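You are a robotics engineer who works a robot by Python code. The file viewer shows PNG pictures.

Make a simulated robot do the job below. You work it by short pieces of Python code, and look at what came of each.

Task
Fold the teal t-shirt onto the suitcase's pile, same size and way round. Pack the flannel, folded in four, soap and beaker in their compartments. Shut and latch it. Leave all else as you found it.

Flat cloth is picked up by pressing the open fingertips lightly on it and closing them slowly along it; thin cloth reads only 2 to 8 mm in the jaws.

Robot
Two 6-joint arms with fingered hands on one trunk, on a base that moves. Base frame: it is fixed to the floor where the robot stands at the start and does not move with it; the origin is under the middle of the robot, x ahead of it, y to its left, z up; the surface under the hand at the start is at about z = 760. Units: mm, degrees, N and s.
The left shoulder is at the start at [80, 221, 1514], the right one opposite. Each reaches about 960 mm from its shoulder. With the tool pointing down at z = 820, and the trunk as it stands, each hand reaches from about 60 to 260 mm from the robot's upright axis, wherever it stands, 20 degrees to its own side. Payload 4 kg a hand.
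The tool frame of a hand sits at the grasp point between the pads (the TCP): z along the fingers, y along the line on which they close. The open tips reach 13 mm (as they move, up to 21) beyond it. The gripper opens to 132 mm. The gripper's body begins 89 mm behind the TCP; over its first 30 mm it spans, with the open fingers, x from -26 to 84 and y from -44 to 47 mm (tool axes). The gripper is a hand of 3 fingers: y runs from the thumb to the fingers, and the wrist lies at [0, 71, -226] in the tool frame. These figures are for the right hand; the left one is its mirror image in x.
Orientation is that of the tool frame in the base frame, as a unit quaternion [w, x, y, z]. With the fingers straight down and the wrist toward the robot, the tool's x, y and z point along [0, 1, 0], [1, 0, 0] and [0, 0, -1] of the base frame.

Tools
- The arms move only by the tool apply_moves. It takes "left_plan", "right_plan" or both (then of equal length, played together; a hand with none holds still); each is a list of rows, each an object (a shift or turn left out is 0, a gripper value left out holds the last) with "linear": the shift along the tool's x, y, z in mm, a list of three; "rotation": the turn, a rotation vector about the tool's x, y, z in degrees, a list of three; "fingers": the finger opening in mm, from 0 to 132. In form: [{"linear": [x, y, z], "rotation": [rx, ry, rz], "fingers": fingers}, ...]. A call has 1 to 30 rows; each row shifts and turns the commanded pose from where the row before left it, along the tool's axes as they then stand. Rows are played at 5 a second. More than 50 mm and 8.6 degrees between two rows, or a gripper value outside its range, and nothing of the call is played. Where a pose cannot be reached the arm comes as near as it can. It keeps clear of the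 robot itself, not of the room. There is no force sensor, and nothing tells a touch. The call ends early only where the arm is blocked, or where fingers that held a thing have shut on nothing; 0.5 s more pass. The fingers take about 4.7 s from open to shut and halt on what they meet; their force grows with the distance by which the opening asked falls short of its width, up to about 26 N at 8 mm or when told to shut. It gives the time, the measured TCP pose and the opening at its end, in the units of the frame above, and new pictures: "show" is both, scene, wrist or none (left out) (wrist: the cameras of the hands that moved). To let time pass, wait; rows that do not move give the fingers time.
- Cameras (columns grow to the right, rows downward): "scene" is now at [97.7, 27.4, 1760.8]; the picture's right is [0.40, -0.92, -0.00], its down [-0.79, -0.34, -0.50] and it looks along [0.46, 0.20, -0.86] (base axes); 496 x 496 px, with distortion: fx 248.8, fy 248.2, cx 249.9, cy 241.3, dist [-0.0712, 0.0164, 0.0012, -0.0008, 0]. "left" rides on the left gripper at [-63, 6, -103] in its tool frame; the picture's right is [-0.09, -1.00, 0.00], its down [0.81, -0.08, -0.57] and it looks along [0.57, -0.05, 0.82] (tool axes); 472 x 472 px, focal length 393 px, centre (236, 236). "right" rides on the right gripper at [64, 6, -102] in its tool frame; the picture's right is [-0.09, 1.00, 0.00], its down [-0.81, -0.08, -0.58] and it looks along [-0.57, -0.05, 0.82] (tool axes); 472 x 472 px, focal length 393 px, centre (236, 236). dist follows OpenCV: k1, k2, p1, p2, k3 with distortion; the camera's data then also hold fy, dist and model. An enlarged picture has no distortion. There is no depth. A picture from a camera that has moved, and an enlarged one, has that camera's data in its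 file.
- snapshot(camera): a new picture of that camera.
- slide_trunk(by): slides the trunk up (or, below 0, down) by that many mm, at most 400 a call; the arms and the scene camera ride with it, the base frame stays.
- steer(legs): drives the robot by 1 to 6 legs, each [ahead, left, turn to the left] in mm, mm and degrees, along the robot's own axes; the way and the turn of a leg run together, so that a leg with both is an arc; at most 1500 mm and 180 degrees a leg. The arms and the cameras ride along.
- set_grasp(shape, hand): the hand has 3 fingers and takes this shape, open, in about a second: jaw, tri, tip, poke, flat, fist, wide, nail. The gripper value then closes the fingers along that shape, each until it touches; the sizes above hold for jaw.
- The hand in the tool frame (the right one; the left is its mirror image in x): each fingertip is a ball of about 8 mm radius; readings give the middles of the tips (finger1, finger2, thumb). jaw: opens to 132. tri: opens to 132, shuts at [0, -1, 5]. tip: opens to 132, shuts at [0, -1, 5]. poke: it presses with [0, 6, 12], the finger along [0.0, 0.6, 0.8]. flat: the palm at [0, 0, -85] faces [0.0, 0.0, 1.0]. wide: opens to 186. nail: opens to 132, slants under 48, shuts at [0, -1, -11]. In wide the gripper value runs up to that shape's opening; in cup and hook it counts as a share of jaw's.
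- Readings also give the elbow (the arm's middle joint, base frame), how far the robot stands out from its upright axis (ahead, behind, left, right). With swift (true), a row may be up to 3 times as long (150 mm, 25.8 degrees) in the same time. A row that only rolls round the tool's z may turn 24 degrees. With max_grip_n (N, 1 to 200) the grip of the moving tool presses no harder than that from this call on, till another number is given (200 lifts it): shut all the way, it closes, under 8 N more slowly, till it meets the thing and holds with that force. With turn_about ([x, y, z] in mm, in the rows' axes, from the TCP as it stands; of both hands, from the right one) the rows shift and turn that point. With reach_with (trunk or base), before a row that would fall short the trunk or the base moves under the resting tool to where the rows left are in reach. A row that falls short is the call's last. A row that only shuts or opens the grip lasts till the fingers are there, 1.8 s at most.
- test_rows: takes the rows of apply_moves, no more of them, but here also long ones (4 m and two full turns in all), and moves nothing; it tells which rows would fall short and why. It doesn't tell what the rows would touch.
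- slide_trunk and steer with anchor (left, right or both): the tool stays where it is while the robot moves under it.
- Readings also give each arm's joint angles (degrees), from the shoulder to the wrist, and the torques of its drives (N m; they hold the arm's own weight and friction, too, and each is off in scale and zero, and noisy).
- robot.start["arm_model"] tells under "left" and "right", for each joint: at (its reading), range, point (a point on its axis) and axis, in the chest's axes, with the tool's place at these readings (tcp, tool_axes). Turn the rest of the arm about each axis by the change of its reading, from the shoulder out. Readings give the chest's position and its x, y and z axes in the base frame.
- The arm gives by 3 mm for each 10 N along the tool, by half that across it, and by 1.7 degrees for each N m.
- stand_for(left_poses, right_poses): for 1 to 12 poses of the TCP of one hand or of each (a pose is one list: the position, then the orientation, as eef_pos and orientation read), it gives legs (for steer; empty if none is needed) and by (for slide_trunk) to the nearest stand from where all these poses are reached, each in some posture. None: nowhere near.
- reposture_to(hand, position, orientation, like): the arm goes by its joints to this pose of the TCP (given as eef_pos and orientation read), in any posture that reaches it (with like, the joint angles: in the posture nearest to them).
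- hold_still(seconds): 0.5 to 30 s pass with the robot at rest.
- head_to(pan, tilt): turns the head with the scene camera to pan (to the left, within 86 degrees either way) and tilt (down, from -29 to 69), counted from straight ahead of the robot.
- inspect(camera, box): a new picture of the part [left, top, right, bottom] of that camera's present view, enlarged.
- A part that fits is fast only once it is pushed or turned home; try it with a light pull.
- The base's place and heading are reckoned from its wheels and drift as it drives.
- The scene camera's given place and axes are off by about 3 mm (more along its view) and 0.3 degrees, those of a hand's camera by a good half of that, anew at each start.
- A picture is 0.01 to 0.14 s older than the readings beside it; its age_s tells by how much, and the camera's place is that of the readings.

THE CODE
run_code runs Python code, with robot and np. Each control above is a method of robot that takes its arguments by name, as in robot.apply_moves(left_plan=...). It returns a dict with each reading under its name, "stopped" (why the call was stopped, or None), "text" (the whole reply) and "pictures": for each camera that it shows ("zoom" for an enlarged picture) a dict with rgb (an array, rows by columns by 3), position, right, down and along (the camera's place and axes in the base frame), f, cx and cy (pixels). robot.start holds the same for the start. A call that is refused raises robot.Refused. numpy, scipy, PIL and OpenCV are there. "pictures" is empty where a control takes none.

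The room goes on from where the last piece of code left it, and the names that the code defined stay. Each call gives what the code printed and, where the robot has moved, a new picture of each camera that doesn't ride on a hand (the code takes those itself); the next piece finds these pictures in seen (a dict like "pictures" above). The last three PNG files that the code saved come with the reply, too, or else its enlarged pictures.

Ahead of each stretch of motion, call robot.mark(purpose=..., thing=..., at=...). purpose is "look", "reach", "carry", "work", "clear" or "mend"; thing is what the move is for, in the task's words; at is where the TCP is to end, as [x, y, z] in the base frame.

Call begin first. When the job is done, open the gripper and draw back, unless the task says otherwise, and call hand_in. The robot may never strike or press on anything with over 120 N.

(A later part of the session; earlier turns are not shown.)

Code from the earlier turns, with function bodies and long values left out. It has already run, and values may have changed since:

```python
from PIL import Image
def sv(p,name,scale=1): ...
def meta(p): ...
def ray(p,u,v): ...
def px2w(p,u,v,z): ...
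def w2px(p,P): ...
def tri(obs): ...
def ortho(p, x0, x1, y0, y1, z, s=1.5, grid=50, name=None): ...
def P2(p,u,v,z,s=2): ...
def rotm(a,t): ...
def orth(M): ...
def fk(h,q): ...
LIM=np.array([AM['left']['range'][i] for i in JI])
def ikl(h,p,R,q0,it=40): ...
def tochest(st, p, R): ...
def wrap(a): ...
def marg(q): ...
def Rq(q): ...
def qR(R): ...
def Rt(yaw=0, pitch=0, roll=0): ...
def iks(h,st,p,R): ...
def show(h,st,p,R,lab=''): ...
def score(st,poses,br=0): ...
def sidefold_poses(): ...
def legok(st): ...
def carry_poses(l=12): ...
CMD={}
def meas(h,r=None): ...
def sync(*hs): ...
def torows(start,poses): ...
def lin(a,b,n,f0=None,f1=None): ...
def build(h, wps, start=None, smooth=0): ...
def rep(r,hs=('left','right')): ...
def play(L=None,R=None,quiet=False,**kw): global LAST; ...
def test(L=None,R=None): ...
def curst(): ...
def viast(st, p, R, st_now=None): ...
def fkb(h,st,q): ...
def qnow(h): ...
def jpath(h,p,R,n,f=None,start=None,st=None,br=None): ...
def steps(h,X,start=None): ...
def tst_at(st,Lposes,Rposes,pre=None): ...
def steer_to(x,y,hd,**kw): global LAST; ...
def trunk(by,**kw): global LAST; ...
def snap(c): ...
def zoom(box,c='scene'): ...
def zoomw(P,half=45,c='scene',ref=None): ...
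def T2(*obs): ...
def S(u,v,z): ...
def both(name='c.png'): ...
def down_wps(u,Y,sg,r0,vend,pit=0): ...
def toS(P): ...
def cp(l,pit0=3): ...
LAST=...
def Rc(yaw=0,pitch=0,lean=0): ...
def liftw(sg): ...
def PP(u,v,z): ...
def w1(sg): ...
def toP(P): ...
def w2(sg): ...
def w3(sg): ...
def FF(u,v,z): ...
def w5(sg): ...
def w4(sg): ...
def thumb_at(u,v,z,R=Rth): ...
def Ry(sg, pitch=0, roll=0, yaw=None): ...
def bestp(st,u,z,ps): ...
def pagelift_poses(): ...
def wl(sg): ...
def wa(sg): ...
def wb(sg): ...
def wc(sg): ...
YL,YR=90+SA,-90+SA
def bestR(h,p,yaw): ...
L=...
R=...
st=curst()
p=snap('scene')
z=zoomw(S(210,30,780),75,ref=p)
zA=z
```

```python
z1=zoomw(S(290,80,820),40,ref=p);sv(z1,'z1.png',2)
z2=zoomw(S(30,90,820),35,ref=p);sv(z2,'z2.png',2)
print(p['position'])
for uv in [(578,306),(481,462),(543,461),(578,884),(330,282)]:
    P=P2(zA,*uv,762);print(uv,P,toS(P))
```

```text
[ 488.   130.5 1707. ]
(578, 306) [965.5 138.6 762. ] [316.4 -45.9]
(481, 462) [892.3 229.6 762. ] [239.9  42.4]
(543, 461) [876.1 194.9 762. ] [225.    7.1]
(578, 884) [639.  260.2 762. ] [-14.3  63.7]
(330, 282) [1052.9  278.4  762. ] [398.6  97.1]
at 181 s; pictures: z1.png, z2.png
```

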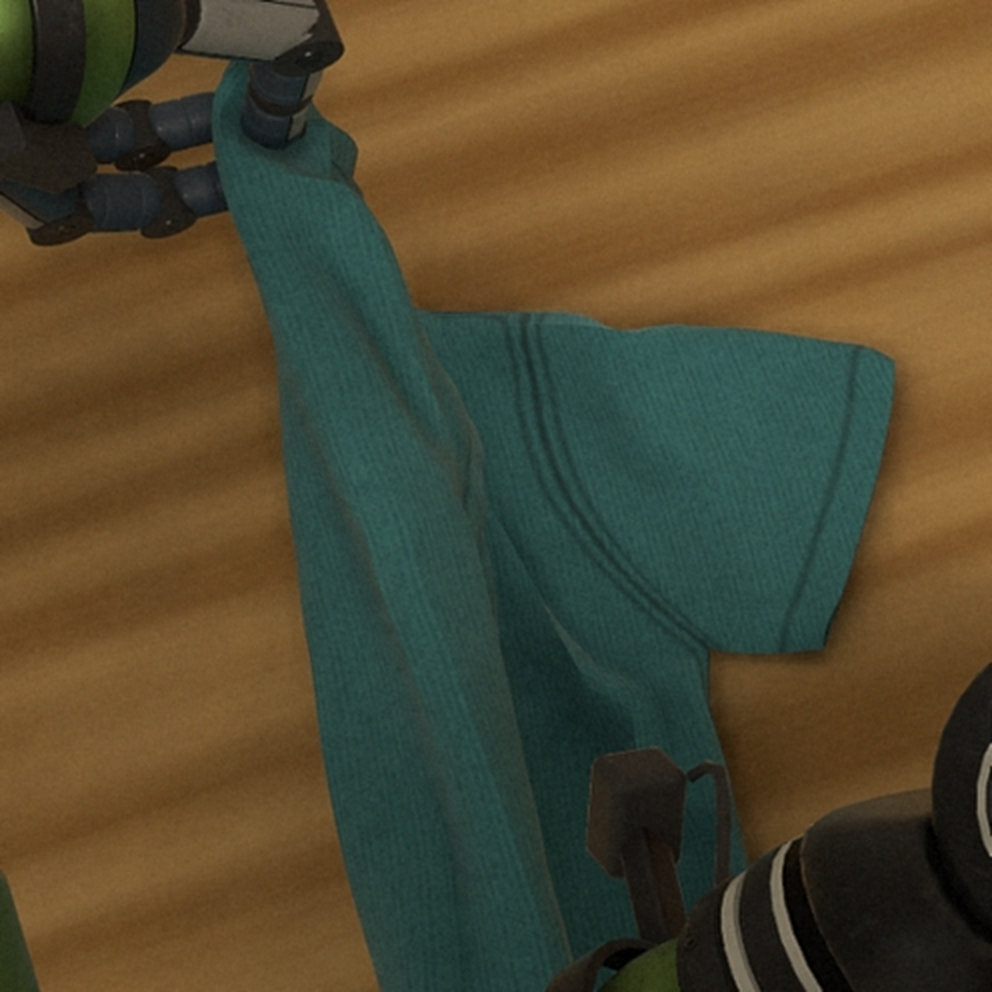

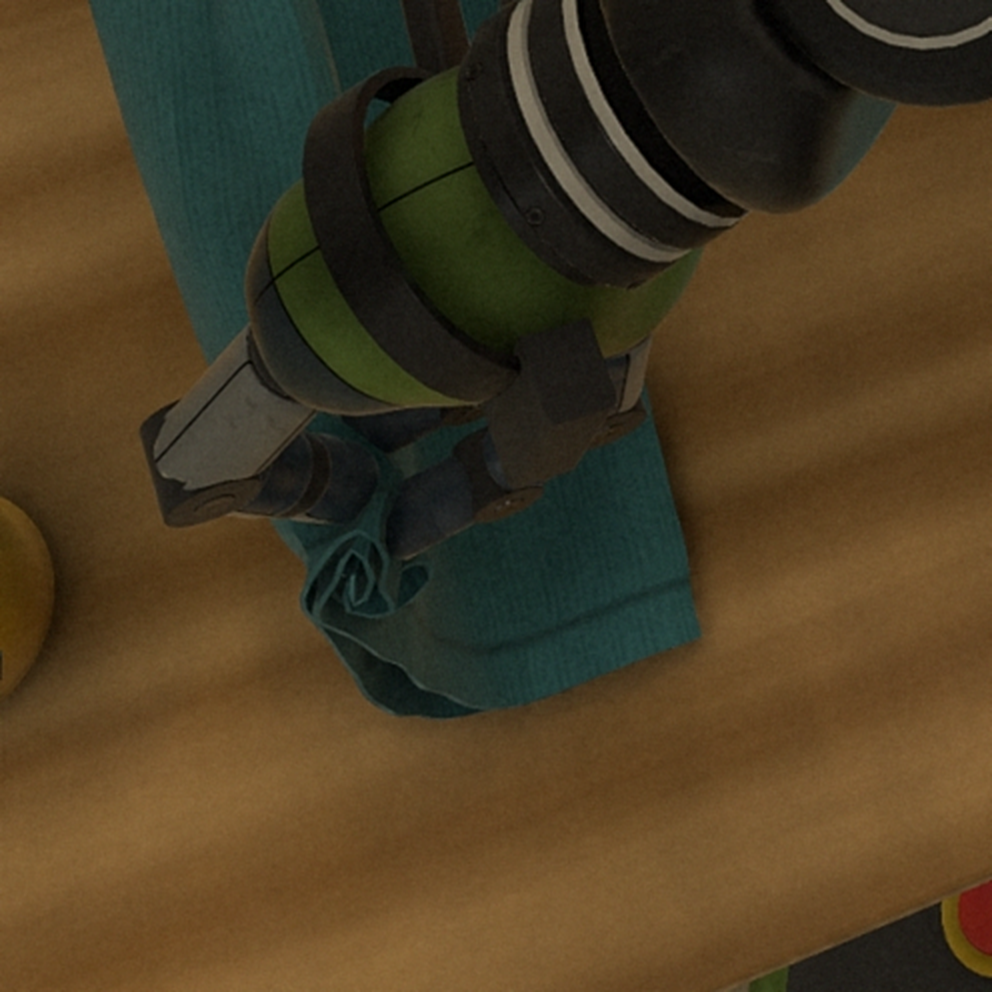

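```python
SO=np.array([639.5,260.2]);SA=-6.8;YL=90+SA;YR=-90+SA
print(toS(CMD['left'][0]),toS(CMD['right'][0]))
L=build('left',[(5,S(394,20,868),Rt(YL+2,10,6),None),(6,S(391,-38,800),Rt(YL,10,26),None)],smooth=1)
R=build('right',[(5,S(30,0,868),Rt(YR+2,-2,29),None),(6,S(27,-46,800),Rt(YR,0,28),None)],smooth=1)
print(steps('left',L),steps('right',R))
st=curst()
for h,X in(('left',L),('right',R)):
    for i in (2,5,10): show(h,st,X[i][0],X[i][1],str(i))
r=robot.test_rows(left_plan=torows(CMD['left'],L),right_plan=torows(CMD['right'],R));print(r['text'])
if 'every row is in reach' in r['text']:
    robot.mark(purpose='work',thing='teal t-shirt',at=[float(v) for v in L[-1][0]])
    r=play(L,R)
    p=snap('scene')
    z=zoomw(S(210,0,780),75,ref=p);sv(z,'z.png',2);zA=z
    a,b=both('c.png')
    ortho(z,600,1150,50,400,768,s=2,name='o.png')
```

```text
[399.3  72.2] [35.7 39.3]
(np.float64(14.9), np.float64(4.3)) (np.float64(13.7), np.float64(0.7))
2 left [ 11.  14.  83.  42. -87.  88.] m 28 alt m 26 elbow [ 660.  354. 1104.] wrist [1004.  334. 1105.]
5 left [  2.  15.  78.  29. -82.  92.] m 33 alt m 13 elbow [ 664.  333. 1107.] wrist [ 999.  257. 1088.]
10 left [-11.  22.  58.  12. -71. 102.] m 44 alt m -4 elbow [ 695.  285. 1128.] wrist [ 993.  142. 1032.]
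2 right [-47. -12. 102.  66. -59. 108.] m 45 alt m 45 elbow [ 393.  -88. 1084.] wrist [ 680.   99. 1047.]
5 right [-45. -14.  99.  68. -58. 102.] m 48 alt m 48 elbow [ 378.  -95. 1086.] wrist [ 668.   78. 1020.]
10 right [-40. -16.  92.  73. -57.  90.] m 50 alt m 50 elbow [ 363.  -97. 1089.] wrist [653.  42. 966.]
every row is in reach
left fingertips at the last pose, as now bent (base frame): [[1037.0, 184.0, 802.0], [1013.0, 188.0, 799.0], [1022.0, 169.0, 795.0]]
right fingertips at the last pose, as now bent (base frame): [[672.0, 204.0, 792.0], [648.0, 207.0, 794.0], [662.0, 215.0, 803.0]]
t 184.4 stopped None base [398.0, 165.9, -14.2] chest [400.7, 165.4, 1462.7]
  left [1023.2  176.5  799.5] err [-0.1  0.3 -0.5] [-0.2 -0.  -0. ] w 12.3 tips [[-11.9, 9.5, 3.2], [12.8, 8.9, 3.5], [0.3, -7.7, -0.2]] q [-11.2, 22.8, 0.0, 56.7, 11.7, -70.7, 101.1] tq [1.04, 13.33, -0.72, 7.38, -0.01, 0.01, -0.12]
  right [661.  211.5 799.4] err [ 0.1  0.2 -0.6] [ 0.1 -0.1 -0.1] w 10.1 tips [[11.7, 7.9, 3.3], [-12.3, 7.9, 3.3], [0.0, -5.6, -1.3]] q [-40.2, -15.9, 0.0, 90.8, 73.3, -56.1, 89.3] tq [-0.77, 3.17, -0.39, 10.51, 1.07, 0.01, 0.22]
at 186 s; pictures: scene, z.png, c.png, o.png
```

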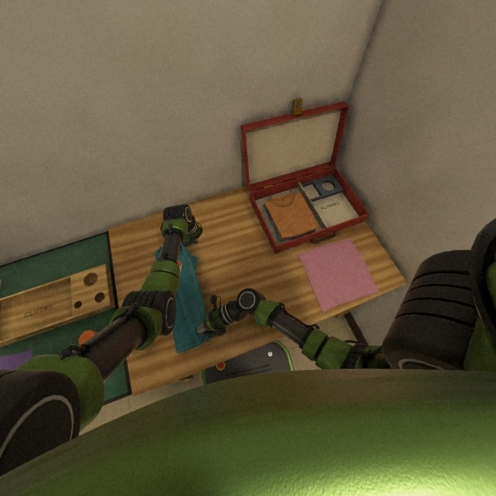

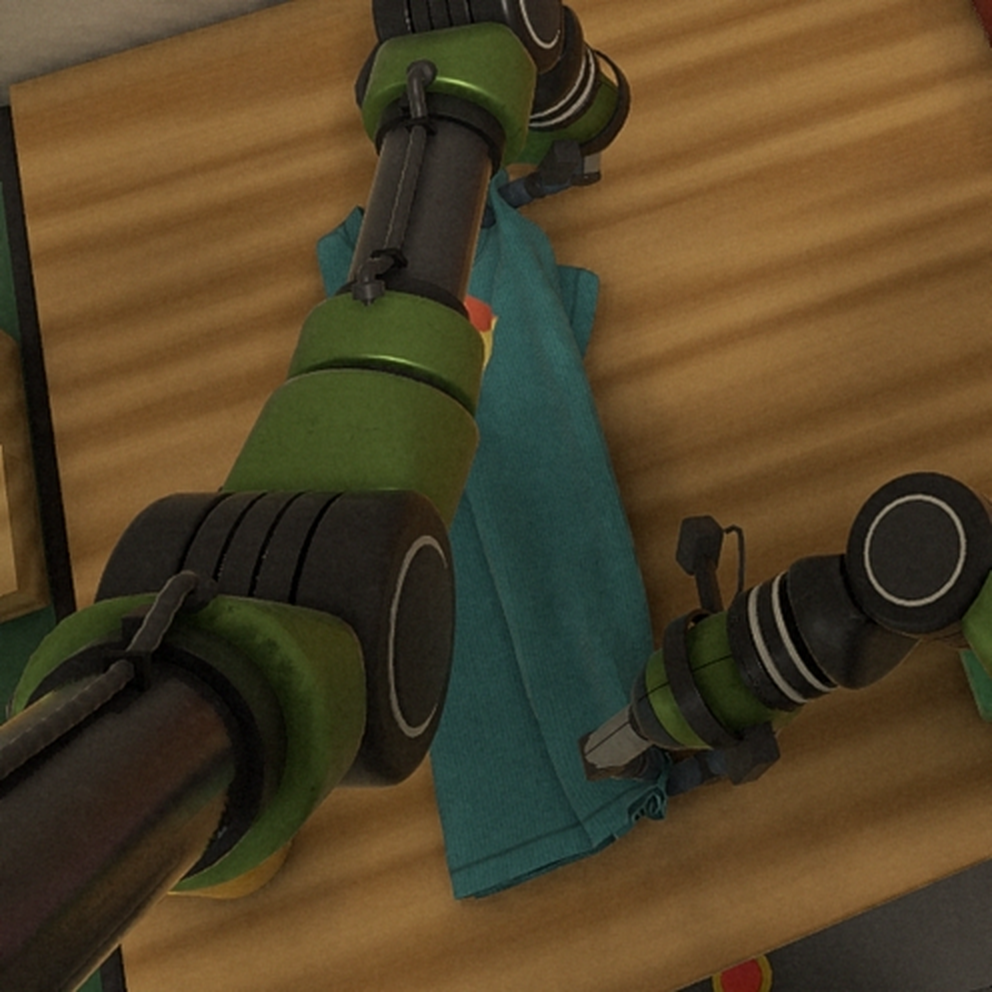

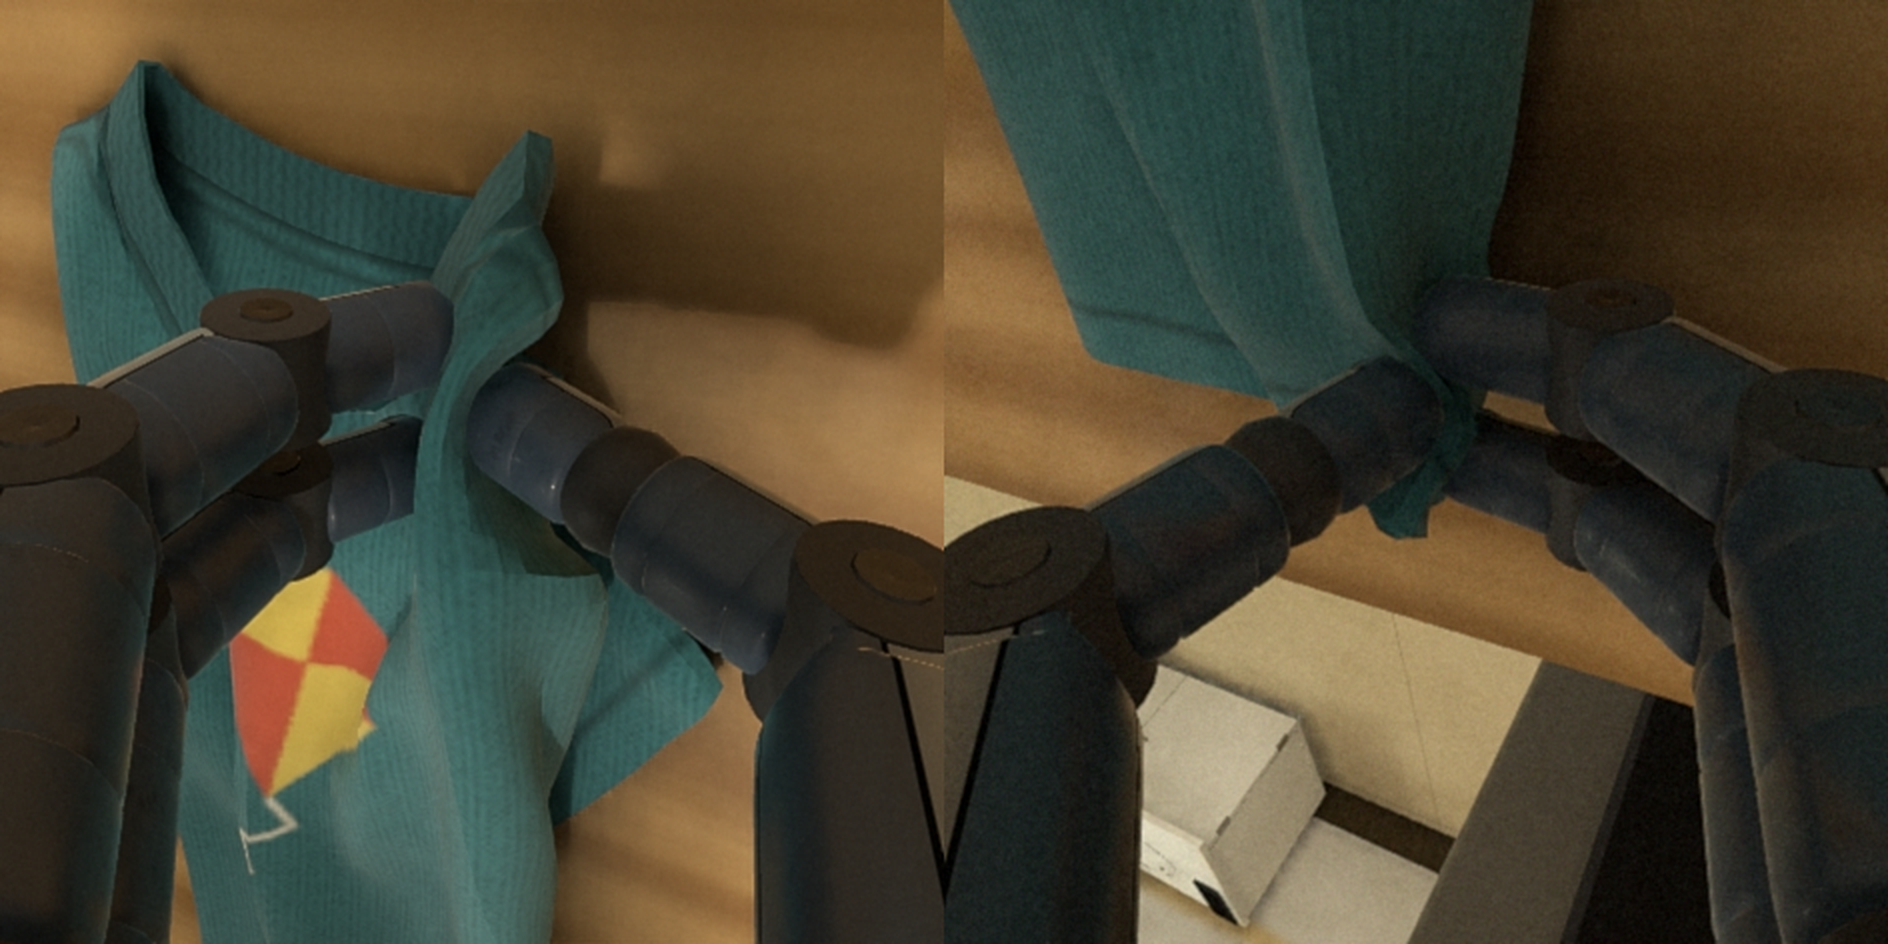

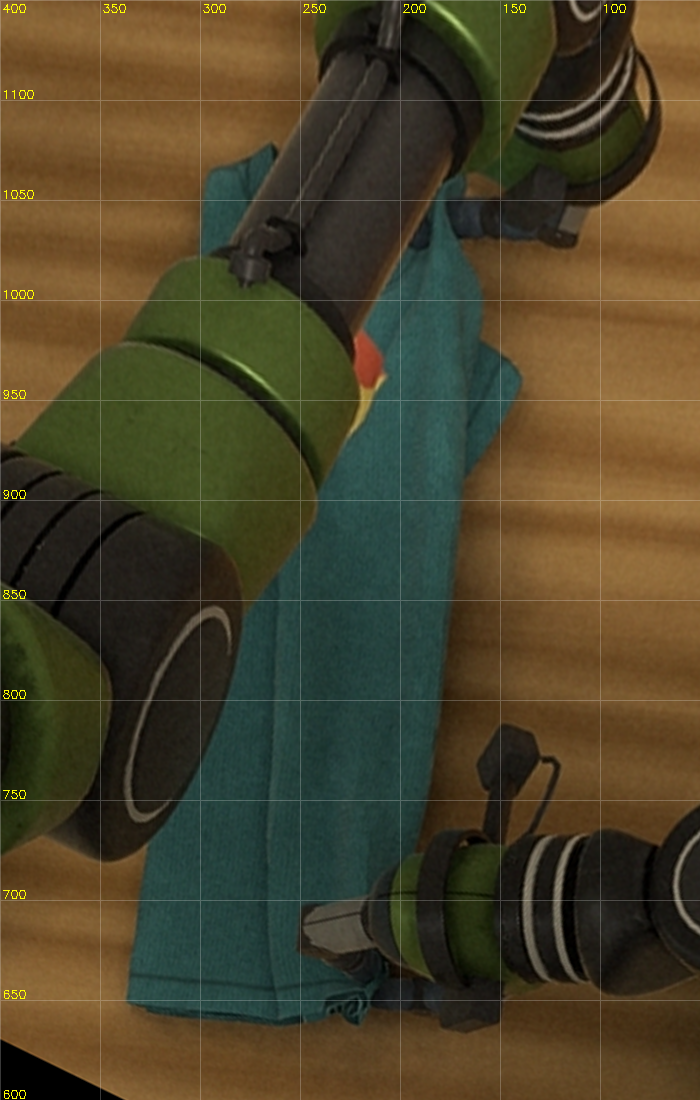

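```python
L=build('left',[(3,S(390,-52,786),Rt(YL,10,34),None),(4,S(390,-56,789),None,32),(4,S(386,-100,822),None,44),(5,S(360,-130,930),Rt(YL-10,14,20),50)])
R=build('right',[(3,S(27,-52,786),Rt(YR,0,35),None),(4,S(27,-56,789),None,30),(4,S(27,-100,822),None,44),(5,S(50,-140,930),Rt(YR+15,0,22),50)])
print(steps('left',L),steps('right',R))
st=curst()
for h,X in(('left',L),('right',R)):
    for i in (2,6,10,15): show(h,st,X[i][0],X[i][1],str(i))
r=robot.test_rows(left_plan=torows(CMD['left'],L),right_plan=torows(CMD['right'],R));print(r['text'])
```

```text
(np.float64(23.0), np.float64(3.2)) (np.float64(23.5), np.float64(4.0))
2 left [-16.  29.  44.   4. -67. 108.] m 42 alt m -12 elbow [ 717.  255. 1148.] wrist [ 990.   96. 1010.]
6 left [-16.  29.  44.   4. -67. 108.] m 42 alt m -12 elbow [ 717.  253. 1149.] wrist [ 989.   92. 1013.]
10 left [-21.  29.  49.   3. -72. 113.] m 43 alt m -13 elbow [ 712.  237. 1152.] wrist [ 980.   49. 1046.]
15 left [-20.  19.  84.  15. -93. 105.] m 22 alt m -1 elbow [ 666.  270. 1119.] wrist [ 947.   76. 1163.]
2 right [-35. -16.  85.  84. -62.  78.] m 50 alt m 50 elbow [ 365.  -89. 1088.] wrist [652.  18. 930.]
6 right [-34. -16.  86.  83. -63.  79.] m 50 alt m 50 elbow [ 362.  -89. 1088.] wrist [651.  14. 933.]
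10 right [-24. -21.  95.  79. -73.  82.] m 42 alt m 42 elbow [ 331.  -82. 1094.] wrist [646. -30. 967.]
15 right [-21. -19. 118.  62. -94.  96.] m 21 alt m 21 elbow [ 342.  -77. 1091.] wrist [ 683.  -34. 1113.]
every row is in reach
left fingertips at the last pose, as now bent (base frame): [[996.0, 93.0, 931.0], [974.0, 102.0, 928.0], [980.0, 82.0, 926.0]]
right fingertips at the last pose, as now bent (base frame): [[685.0, 111.0, 924.0], [662.0, 107.0, 923.0], [672.0, 119.0, 932.0]]
at 187 s; pictures: scene
```

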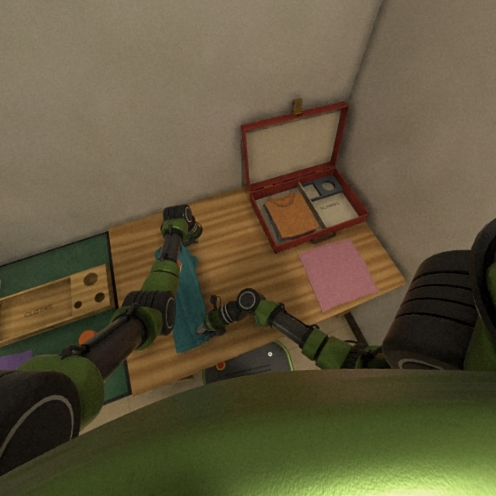

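```python
L=build('left',[(3,S(390,-52,786),Rt(YL,10,34),None),(4,S(390,-56,789),None,32),(4,S(386,-100,822),None,44),(4,S(350,-80,930),Rt(YL-8,14,18),50),(6,S(250,125,1000),Rt(YL-30,14,-8),50)])
R=build('right',[(3,S(27,-52,786),Rt(YR,0,35),None),(4,S(27,-56,789),None,30),(4,S(27,-100,822),None,44),(4,S(60,-125,900),Rt(YR+10,2,26),50),(6,S(170,-120,985),Rt(YR+30,10,14),50)])
print(steps('left',L),steps('right',R))
st=curst()
for h,X in(('left',L),('right',R)):
    for i in (14,17,20): show(h,st,X[i][0],X[i][1],str(i))
r=robot.test_rows(left_plan=torows(CMD['left'],L),right_plan=torows(CMD['right'],R));print(r['text'])
if 'every row is in reach' in r['text']:
    robot.mark(purpose='clear',thing='teal t-shirt',at=[float(v) for v in L[-1][0]])
    r=play(L,R)
    p=snap('scene')
    z=zoomw(S(210,0,780),75,ref=p);sv(z,'z.png',2);zA=z
    a,b=both('c.png')
    ortho(z,600,1150,50,400,768,s=2,name='o.png')
```

```text
(np.float64(39.8), np.float64(4.9)) (np.float64(23.2), np.float64(4.3))
14 left [-15.  14.  92.  17. -94. 102.] m 21 alt m 1 elbow [ 644.  301. 1104.] wrist [ 941.  136. 1163.]
17 left [   4.    3.  112.   33. -110.   83.] m 5 alt m 5 elbow [ 590.  351. 1087.] wrist [ 911.  291. 1195.]
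20 left [  27.    1.  118.   48. -131.   65.] m -16 alt m -16 elbow [ 580.  372. 1085.] wrist [ 889.  442. 1219.]
14 right [-22. -19. 112.  66. -85.  92.] m 30 alt m 30 elbow [ 340.  -77. 1092.] wrist [ 680.  -34. 1072.]
17 right [-23. -10. 114.  59. -94.  93.] m 21 alt m 21 elbow [ 398.  -71. 1083.] wrist [ 734.  -16. 1132.]
20 right [ -25.   -0.  114.   53. -103.   92.] m 12 alt m 12 elbow [ 461.  -60. 1084.] wrist [ 782.    3. 1190.]
left hand would fall short: row 20, 21 (row 20: joint 5 at its end (1 is at the shoulder); short by 41.0 mm and 5.0 degrees; no clear posture reaches the last pose from here; it does with the base 141.0 mm ahead and 141.0 to the left; it does with the tool turned by [23.0, -17.0, 8.0] degrees about the base axes; with reach_with the robot looks for a place from which the rows are in reach)
left fingertips at the last pose, as now bent (base frame): [[917.0, 355.0, 1000.0], [898.0, 368.0, 992.0], [897.0, 348.0, 999.0]]
right fingertips at the last pose, as now bent (base frame): [[808.0, 118.0, 983.0], [787.0, 110.0, 977.0], [792.0, 125.0, 986.0]]
at 187 s; pictures: scene
```

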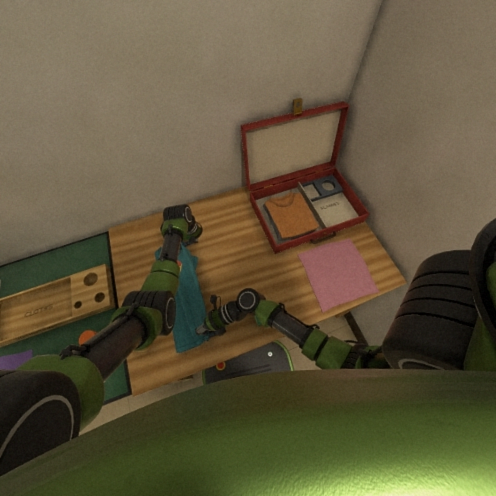

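```python
L=build('left',[(3,S(390,-52,786),Rt(YL,10,34),None),(4,S(390,-56,789),None,32),(4,S(386,-100,822),None,44),(4,S(350,-80,915),Rt(YL-5,16,18),50),(6,S(260,120,940),Rt(YL-18,24,-6),50)])
R=build('right',[(3,S(27,-52,786),Rt(YR,0,35),None),(4,S(27,-56,789),None,30),(4,S(27,-100,822),None,44),(4,S(60,-125,890),Rt(YR+10,4,26),50),(6,S(170,-130,940),Rt(YR+30,16,14),50)])
print(steps('left',L),steps('right',R))
st=curst()
for h,X in(('left',L),('right',R)):
    for i in (14,17,20): show(h,st,X[i][0],X[i][1],str(i))
r=robot.test_rows(left_plan=torows(CMD['left'],L),right_plan=torows(CMD['right'],R));print(r['text'])
if 'every row is in reach' in r['text']:
    robot.mark(purpose='clear',thing='teal t-shirt',at=[float(v) for v in L[-1][0]])
    r=play(L,R)
    p=snap('scene')
    z=zoomw(S(210,0,780),75,ref=p);sv(z,'z.png',2);zA=z
    a,b=both('c.png')
    ortho(z,600,1150,50,400,768,s=2,name='o.png')
```

```text
(np.float64(36.8), np.float64(4.2)) (np.float64(20.2), np.float64(4.6))
14 left [-15.  12.  92.  16. -89. 103.] m 26 alt m 0 elbow [ 633.  306. 1100.] wrist [ 929.  137. 1146.]
17 left [  2.  -2. 110.  30. -94.  83.] m 21 alt m 14 elbow [ 556.  357. 1083.] wrist [ 885.  287. 1152.]
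20 left [  27.   -8.  116.   44. -108.   59.] m 7 alt m 7 elbow [ 519.  358. 1083.] wrist [ 847.  435. 1150.]
14 right [-22. -20. 111.  66. -82.  89.] m 33 alt m 33 elbow [ 333.  -79. 1094.] wrist [ 672.  -34. 1062.]
17 right [-23. -13. 112.  58. -89.  86.] m 26 alt m 26 elbow [ 378.  -74. 1085.] wrist [ 718.  -20. 1104.]
20 right [-24.  -6. 112.  50. -95.  81.] m 20 alt m 20 elbow [ 424.  -67. 1082.] wrist [ 758.   -7. 1142.]
every row is in reach
left fingertips at the last pose, as now bent (base frame): [[926.0, 352.0, 942.0], [906.0, 361.0, 931.0], [908.0, 341.0, 938.0]]
right fingertips at the last pose, as now bent (base frame): [[807.0, 108.0, 940.0], [786.0, 100.0, 932.0], [790.0, 115.0, 941.0]]
t 191.5 stopped None base [398.0, 165.9, -14.2] chest [400.4, 166.3, 1462.7]
  left [911.2 349.  939.2] err [-0.7  0.4 -0.8] [-0.3 -0.2  0.2] w 50.2 tips [[-12.3, 32.9, 4.1], [12.4, 33.4, 5.3], [0.2, -34.4, 3.8]] q [27.6, -8.0, 0.0, 115.0, 44.3, -107.5, 57.9] tq [0.35, 4.41, -0.68, 7.12, 0.63, -0.06, -0.12]
  right [792.8 111.1 939.5] err [-0.1  0.1 -0.5] [ 0.1 -0.   0. ] w 49.2 tips [[11.7, 32.6, 4.5], [-12.5, 32.5, 5.2], [0.0, -34.0, 4.9]] q [-24.5, -5.8, 0.0, 111.6, 49.8, -93.9, 80.7] tq [-1.0, 7.37, -0.07, 10.95, 0.97, 0.34, 0.04]
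at 191 s; pictures: scene, z.png, c.png, o.png
```

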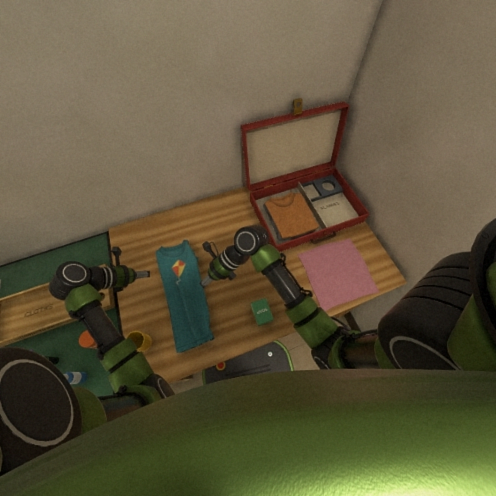

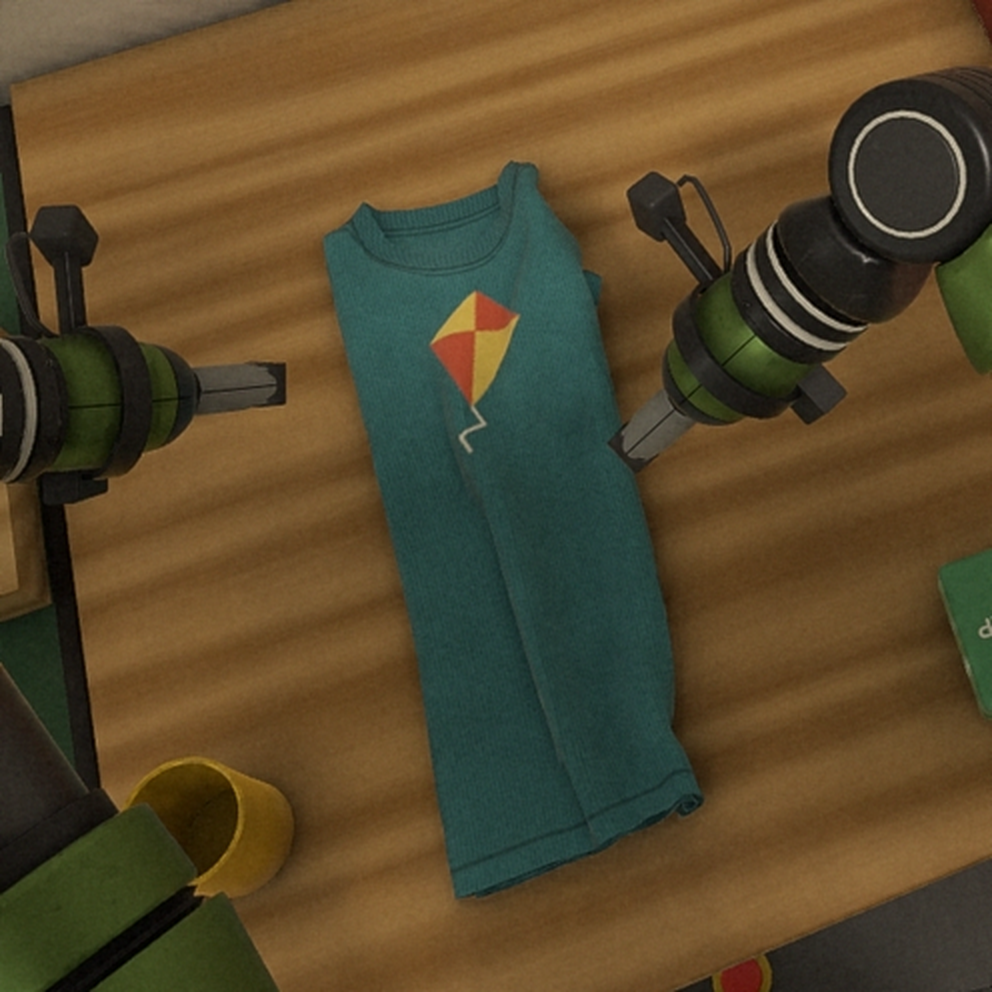

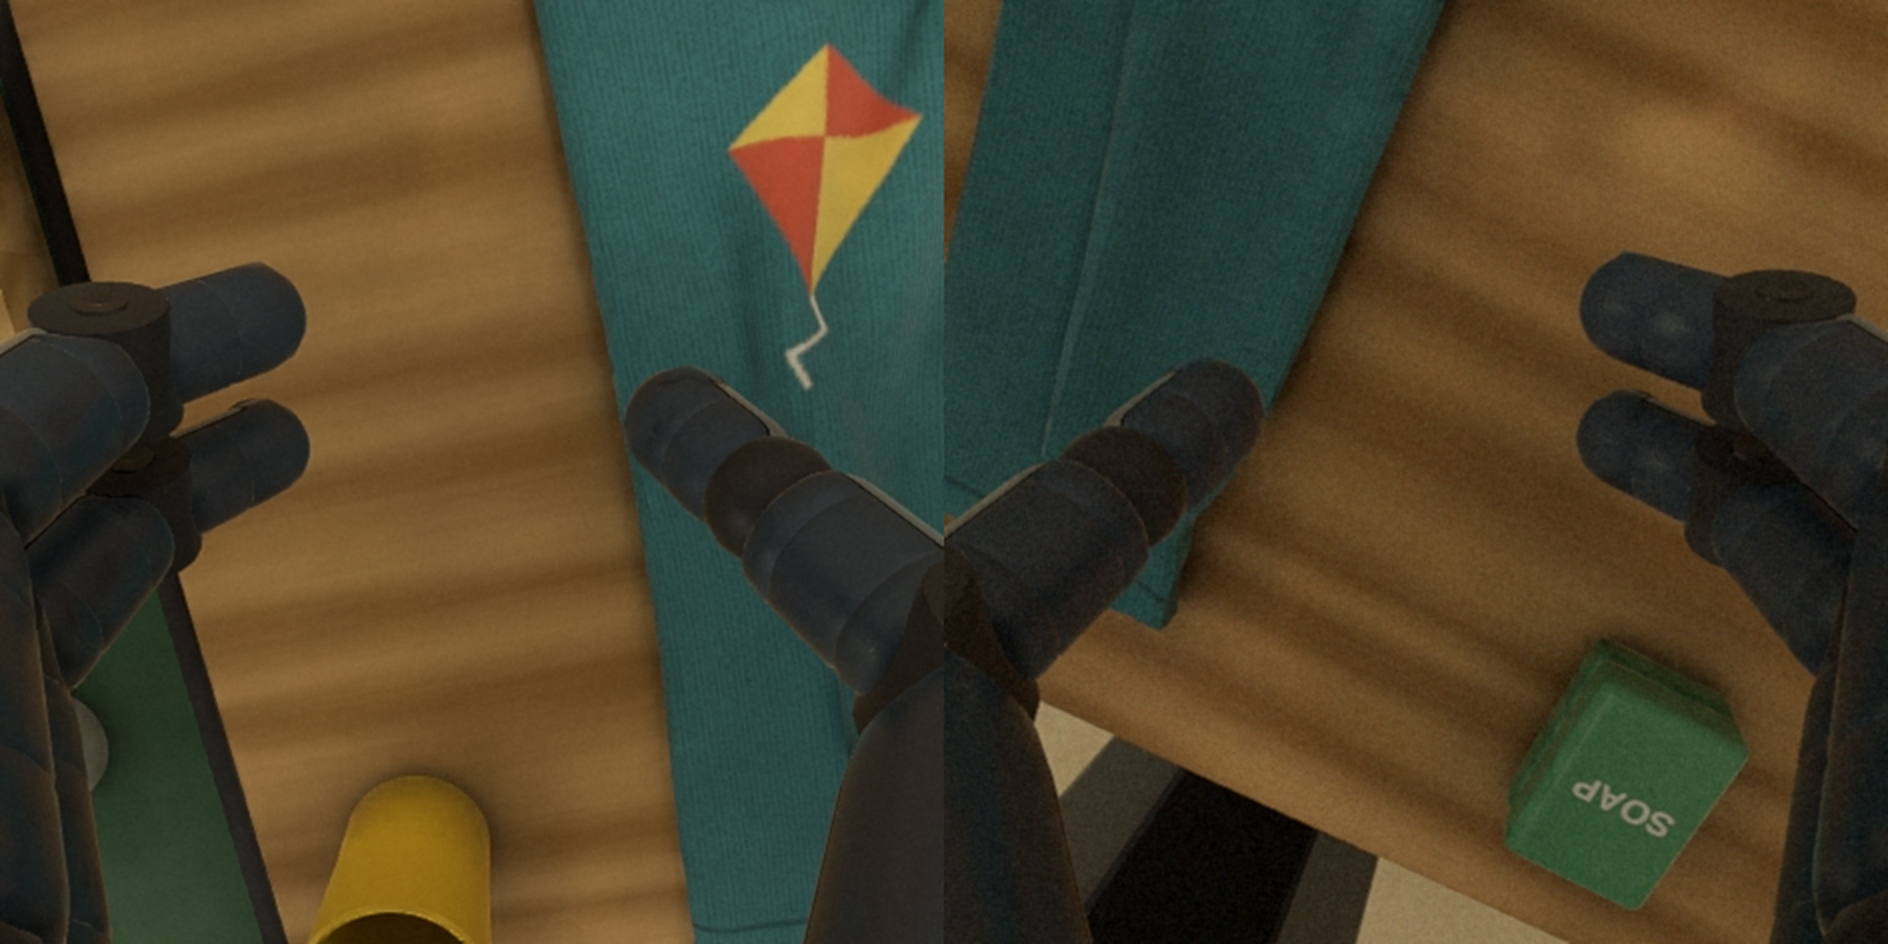

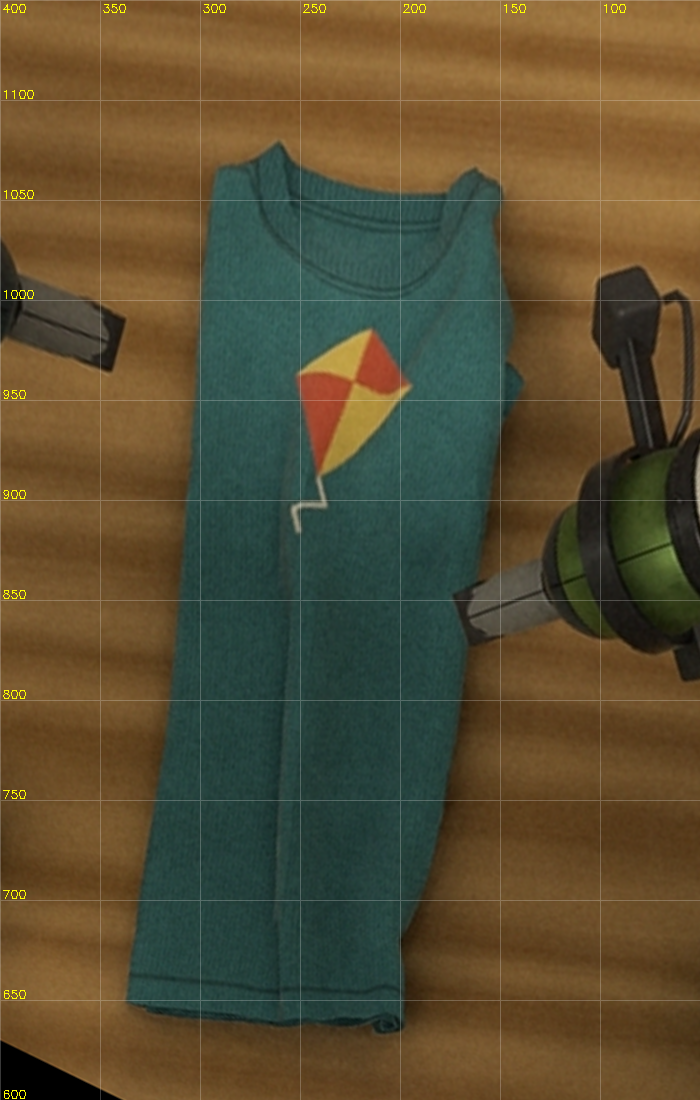

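```python
print(LIM)
for st in [(470,170,-6.8,1546),(450,160,-4,1546),(470,170,-6.8,1460),(398,166,-14.2,1459)]:
    print(st,'leg',legok(st))
    for yw in (0,180):
        for h,v,ln in(('left',62,-16.5),('right',-56,16.5)):
            l=ln if yw==0 else 0
            for z_,pt in((776,2.7),(1075,47 if yw==0 else 20)):
                Rr=Rc(SA,pt,l)@rotm([0,0,1],np.radians(yw))
                o=iks(h,st,S(214,v,z_),Rr)
                print(yw,h,z_,[ (np.round(q).tolist(),round(marg(q))) for q in o])
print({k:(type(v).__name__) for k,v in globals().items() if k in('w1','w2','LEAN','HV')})
```

```text
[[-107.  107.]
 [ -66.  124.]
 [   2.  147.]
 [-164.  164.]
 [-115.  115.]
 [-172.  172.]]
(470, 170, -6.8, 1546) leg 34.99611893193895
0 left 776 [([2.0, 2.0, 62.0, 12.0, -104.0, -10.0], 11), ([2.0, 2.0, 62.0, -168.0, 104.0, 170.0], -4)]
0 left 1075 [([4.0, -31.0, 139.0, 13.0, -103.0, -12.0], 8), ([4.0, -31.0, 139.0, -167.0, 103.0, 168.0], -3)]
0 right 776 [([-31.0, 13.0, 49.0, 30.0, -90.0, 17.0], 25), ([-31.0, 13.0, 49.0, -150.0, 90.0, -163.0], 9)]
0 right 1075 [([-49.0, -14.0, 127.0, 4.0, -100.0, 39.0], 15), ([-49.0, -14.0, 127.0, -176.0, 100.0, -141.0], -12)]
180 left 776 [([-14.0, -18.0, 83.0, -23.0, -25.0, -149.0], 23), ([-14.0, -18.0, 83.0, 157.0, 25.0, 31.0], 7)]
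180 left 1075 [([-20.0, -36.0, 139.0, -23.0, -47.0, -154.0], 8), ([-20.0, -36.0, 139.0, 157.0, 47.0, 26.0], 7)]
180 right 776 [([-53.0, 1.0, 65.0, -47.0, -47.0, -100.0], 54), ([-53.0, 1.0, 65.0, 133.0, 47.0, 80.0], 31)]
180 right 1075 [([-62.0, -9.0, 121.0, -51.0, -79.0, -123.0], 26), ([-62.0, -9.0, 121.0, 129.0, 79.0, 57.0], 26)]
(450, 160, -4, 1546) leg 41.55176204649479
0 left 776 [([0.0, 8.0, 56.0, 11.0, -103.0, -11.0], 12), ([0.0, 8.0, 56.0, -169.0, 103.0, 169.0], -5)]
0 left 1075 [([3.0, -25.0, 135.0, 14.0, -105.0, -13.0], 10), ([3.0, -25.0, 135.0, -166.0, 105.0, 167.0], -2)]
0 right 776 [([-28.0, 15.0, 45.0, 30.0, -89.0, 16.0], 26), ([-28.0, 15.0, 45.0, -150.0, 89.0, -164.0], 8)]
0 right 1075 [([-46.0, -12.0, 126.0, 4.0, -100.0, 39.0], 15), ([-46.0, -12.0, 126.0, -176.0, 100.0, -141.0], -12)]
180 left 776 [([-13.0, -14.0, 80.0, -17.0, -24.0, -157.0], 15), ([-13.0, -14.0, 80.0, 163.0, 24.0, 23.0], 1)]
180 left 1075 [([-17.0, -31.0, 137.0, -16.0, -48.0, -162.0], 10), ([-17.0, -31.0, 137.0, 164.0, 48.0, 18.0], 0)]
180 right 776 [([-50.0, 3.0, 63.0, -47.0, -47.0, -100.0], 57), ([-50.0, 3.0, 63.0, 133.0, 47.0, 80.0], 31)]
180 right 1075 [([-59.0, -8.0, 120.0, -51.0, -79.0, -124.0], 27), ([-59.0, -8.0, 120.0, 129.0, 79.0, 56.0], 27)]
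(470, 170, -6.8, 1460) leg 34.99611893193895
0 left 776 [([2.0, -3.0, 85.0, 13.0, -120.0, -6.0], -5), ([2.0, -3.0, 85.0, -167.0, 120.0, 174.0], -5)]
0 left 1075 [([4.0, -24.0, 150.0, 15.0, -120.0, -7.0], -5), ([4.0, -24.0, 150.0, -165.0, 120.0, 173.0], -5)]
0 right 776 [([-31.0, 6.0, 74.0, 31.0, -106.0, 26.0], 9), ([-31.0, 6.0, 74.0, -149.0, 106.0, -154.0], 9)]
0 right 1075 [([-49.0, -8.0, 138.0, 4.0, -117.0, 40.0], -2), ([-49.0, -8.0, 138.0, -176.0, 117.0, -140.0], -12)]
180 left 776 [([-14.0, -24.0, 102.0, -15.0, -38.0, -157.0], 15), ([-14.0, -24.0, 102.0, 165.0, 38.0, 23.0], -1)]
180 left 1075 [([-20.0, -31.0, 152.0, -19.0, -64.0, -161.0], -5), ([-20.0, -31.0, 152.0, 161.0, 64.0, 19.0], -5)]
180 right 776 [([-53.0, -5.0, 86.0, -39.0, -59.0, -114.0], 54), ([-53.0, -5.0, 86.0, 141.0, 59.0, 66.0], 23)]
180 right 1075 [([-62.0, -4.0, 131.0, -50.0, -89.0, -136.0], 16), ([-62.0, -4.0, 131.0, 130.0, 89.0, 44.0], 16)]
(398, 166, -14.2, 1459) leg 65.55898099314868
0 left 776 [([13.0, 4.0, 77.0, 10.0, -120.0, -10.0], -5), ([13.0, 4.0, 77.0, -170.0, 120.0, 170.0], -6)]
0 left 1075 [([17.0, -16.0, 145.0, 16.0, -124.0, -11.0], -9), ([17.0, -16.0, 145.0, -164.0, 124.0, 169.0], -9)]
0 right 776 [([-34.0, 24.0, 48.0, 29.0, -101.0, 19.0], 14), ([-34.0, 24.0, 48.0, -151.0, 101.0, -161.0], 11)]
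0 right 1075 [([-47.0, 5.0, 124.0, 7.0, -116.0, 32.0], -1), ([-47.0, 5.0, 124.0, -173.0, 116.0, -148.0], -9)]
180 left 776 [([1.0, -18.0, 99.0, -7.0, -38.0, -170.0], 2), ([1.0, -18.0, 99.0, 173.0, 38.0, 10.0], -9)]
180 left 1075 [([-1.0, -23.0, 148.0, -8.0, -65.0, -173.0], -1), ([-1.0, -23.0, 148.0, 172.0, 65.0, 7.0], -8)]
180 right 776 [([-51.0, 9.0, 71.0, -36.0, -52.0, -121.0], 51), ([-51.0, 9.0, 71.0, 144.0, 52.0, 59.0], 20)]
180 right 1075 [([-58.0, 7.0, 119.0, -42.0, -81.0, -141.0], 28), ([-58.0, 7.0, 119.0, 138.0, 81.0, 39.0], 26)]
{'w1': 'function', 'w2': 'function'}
at 191 s; pictures: none, as the robot has not moved
```

```python
for uv in [(455,897),(703,800),(325,240),(363,203),(515,162),(538,170),(385,510),(400,560),(640,490),(655,550),(665,610),(418,610)]:
    P=P2(zA,*uv,767);print(uv,P,toS(P))
# heights from the stereo of the two hand cameras and scene
Image.fromarray(a['rgb']).resize((944,944),Image.LANCZOS).save('a.png') if False else None
z1=zoomw(S(214,0,770),30,ref=p);sv(z1,'z1.png',2)
z2=zoomw(S(20,0,770),30,ref=p);sv(z2,'z2.png',2)
```

```text
(455, 897) [649.6 337.2 767. ] [ 1.  77.6]
(703, 800) [636.4 198.4 767. ] [  4.2 -61.7]
(325, 240) [1063.5  291.   767. ] [417.4  80.7]
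(363, 203) [1079.   260.8  767. ] [436.3  52.6]
(515, 162) [1064.2  160.1  767. ] [433.6 -49.1]
(538, 170) [1051.7  148.3  767. ] [422.5 -62.3]
(385, 510) [872.  308.6 767. ] [225.1  75.6]
(400, 560) [838.9 309.5 767. ] [192.1  72.5]
(640, 490) [816.2 166.2 767. ] [186.6 -72.4]
(655, 550) [778.1 171.4 767. ] [148.1 -71.7]
(665, 610) [742.6 179.1 767. ] [112.  -68.4]
(418, 610) [805.9 308.8 767. ] [159.5  67.9]
at 191 s; pictures: z1.png, z2.png
```

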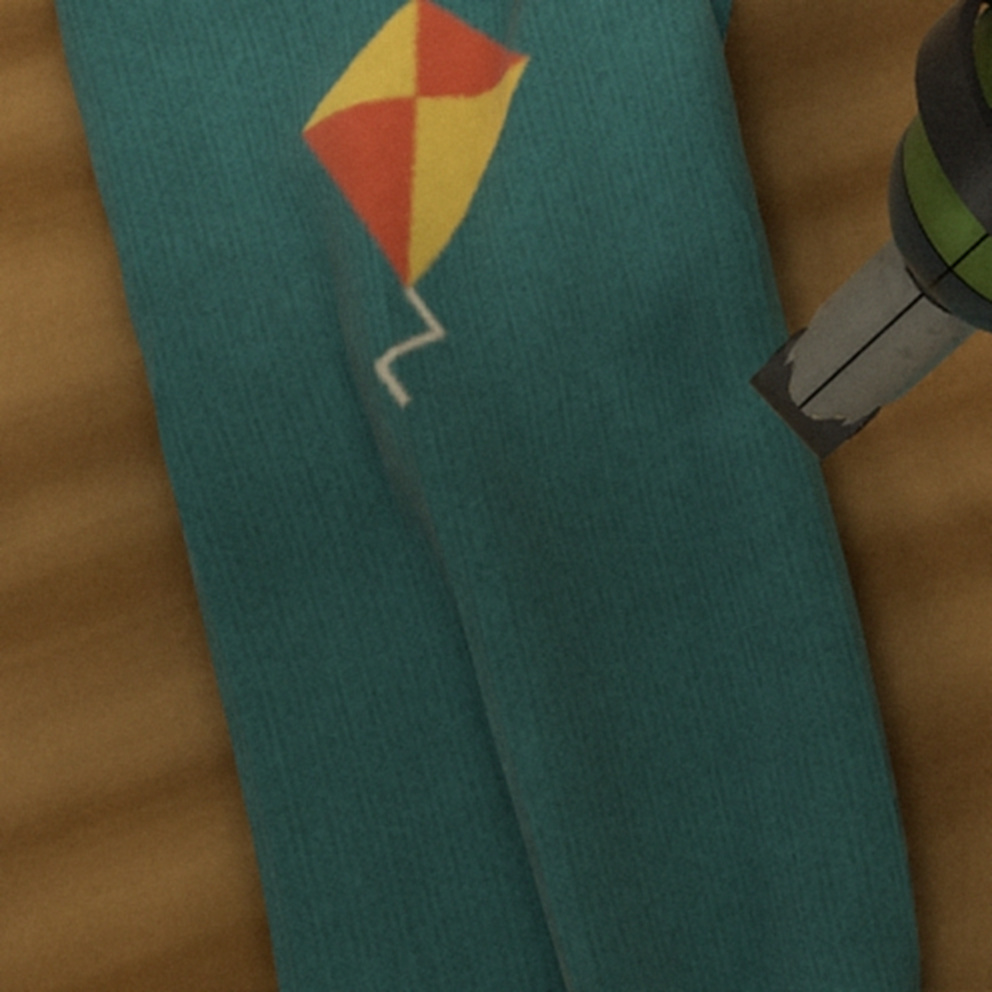

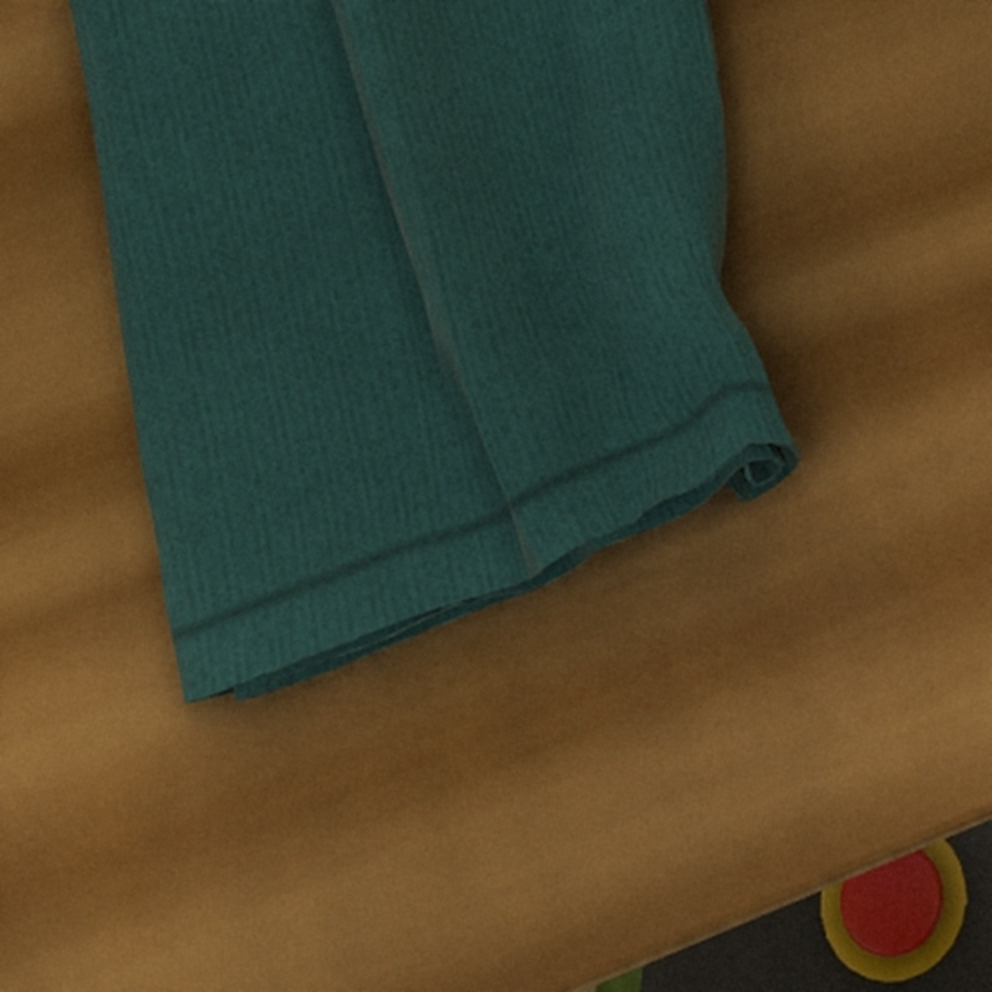

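```python
for st in [(398,166,-14.2,1546),(398,166,-14.2,1530),(398,166,-14.2,1565)]:
    print(st)
    for h,v,ln in(('left',61,-16.5),('right',-57,16.5)):
        for z_,pt in((850,8),(776,2.7),(900,20),(1000,34),(1075,47)):
            show(h,st,S(214,v,z_),Rc(SA,pt,ln),str(z_))
```

```text
(398, 166, -14.2, 1546)
850 left [  13.    1.   79.   10. -114.  -11.] m 1 alt m -6 elbow [ 577.  361. 1172.] wrist [ 906.  354. 1074.]
776 left [  13.   10.   52.    9. -102.  -13.] m 13 alt m -7 elbow [ 640.  359. 1185.] wrist [927. 352. 995.]
900 left [  14.   -8.   97.   11. -111.  -13.] m 4 alt m -5 elbow [ 518.  362. 1170.] wrist [ 859.  360. 1127.]
1000 left [  15.  -17.  120.   12. -112.  -14.] m 3 alt m -4 elbow [ 464.  361. 1176.] wrist [ 805.  366. 1219.]
1075 left [  17.  -23.  134.   14. -107.  -16.] m 8 alt m -2 elbow [ 426.  357. 1185.] wrist [ 758.  372. 1274.]
850 right [-35.  21.  52.  27. -97.  19.] m 18 alt m 11 elbow [ 583.   -5. 1210.] wrist [ 877.  109. 1074.]
776 right out of reach
900 right [-38.  10.  76.  22. -98.  23.] m 17 alt m 6 elbow [ 521.  -24. 1184.] wrist [ 830.  115. 1127.]
1000 right [ -42.    3.  101.   15. -102.   28.] m 13 alt m -1 elbow [ 475.  -40. 1174.] wrist [ 776.  121. 1219.]
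1075 right [ -47.   -1.  115.    6. -101.   30.] m 14 alt m -10 elbow [ 452.  -50. 1171.] wrist [ 729.  127. 1274.]
(398, 166, -14.2, 1530)
850 left [  13.    0.   82.   11. -116.  -11.] m -1 alt m -5 elbow [ 572.  361. 1156.] wrist [ 906.  354. 1074.]
776 left [  13.    9.   58.   10. -106.  -12.] m 9 alt m -6 elbow [ 628.  359. 1166.] wrist [927. 352. 995.]
900 left [  14.   -9.  100.   11. -114.  -12.] m 1 alt m -5 elbow [ 516.  362. 1154.] wrist [ 859.  360. 1127.]
1000 left [  15.  -16.  122.   13. -115.  -13.] m 0 alt m -3 elbow [ 466.  361. 1160.] wrist [ 805.  366. 1219.]
1075 left [  17.  -22.  136.   14. -110.  -15.] m 5 alt m -2 elbow [ 431.  357. 1168.] wrist [ 758.  372. 1274.]
850 right [ -35.   19.   57.   27. -100.   20.] m 15 alt m 11 elbow [ 575.   -8. 1190.] wrist [ 877.  109. 1074.]
776 right out of reach
900 right [ -38.   10.   80.   22. -101.   24.] m 14 alt m 6 elbow [ 518.  -25. 1168.] wrist [ 830.  115. 1127.]
1000 right [ -42.    3.  103.   15. -105.   29.] m 10 alt m -1 elbow [ 477.  -39. 1158.] wrist [ 776.  121. 1219.]
1075 right [ -47.   -0.  117.    6. -104.   30.] m 11 alt m -10 elbow [ 456.  -47. 1155.] wrist [ 729.  127. 1274.]
(398, 166, -14.2, 1565)
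850 left [  13.    2.   74.   10. -110.  -12.] m 5 alt m -6 elbow [ 583.  361. 1192.] wrist [ 906.  354. 1074.]
776 left [ 13.  13.  44.   9. -97. -14.] m 18 alt m -7 elbow [ 658.  359. 1210.] wrist [927. 352. 995.]
900 left [  14.   -8.   94.   11. -108.  -14.] m 7 alt m -5 elbow [ 521.  362. 1189.] wrist [ 859.  360. 1127.]
1000 left [  15.  -17.  117.   12. -109.  -15.] m 6 alt m -4 elbow [ 462.  361. 1195.] wrist [ 805.  366. 1219.]
1075 left [  17.  -23.  131.   14. -104.  -17.] m 11 alt m -2 elbow [ 421.  357. 1206.] wrist [ 758.  372. 1274.]
850 right [-35.  23.  45.  26. -92.  16.] m 23 alt m 8 elbow [ 594.   -1. 1235.] wrist [ 877.  109. 1074.]
776 right out of reach
900 right [-38.  11.  72.  22. -95.  22.] m 20 alt m 6 elbow [ 524.  -22. 1204.] wrist [ 830.  115. 1127.]
1000 right [-42.   2.  98.  15. -99.  28.] m 16 alt m -1 elbow [ 473.  -41. 1192.] wrist [ 776.  121. 1219.]
1075 right [-47.  -2. 112.   6. -98.  29.] m 17 alt m -10 elbow [ 447.  -53. 1189.] wrist [ 729.  127. 1274.]
at 191 s; pictures: none, as the robot has not moved
```

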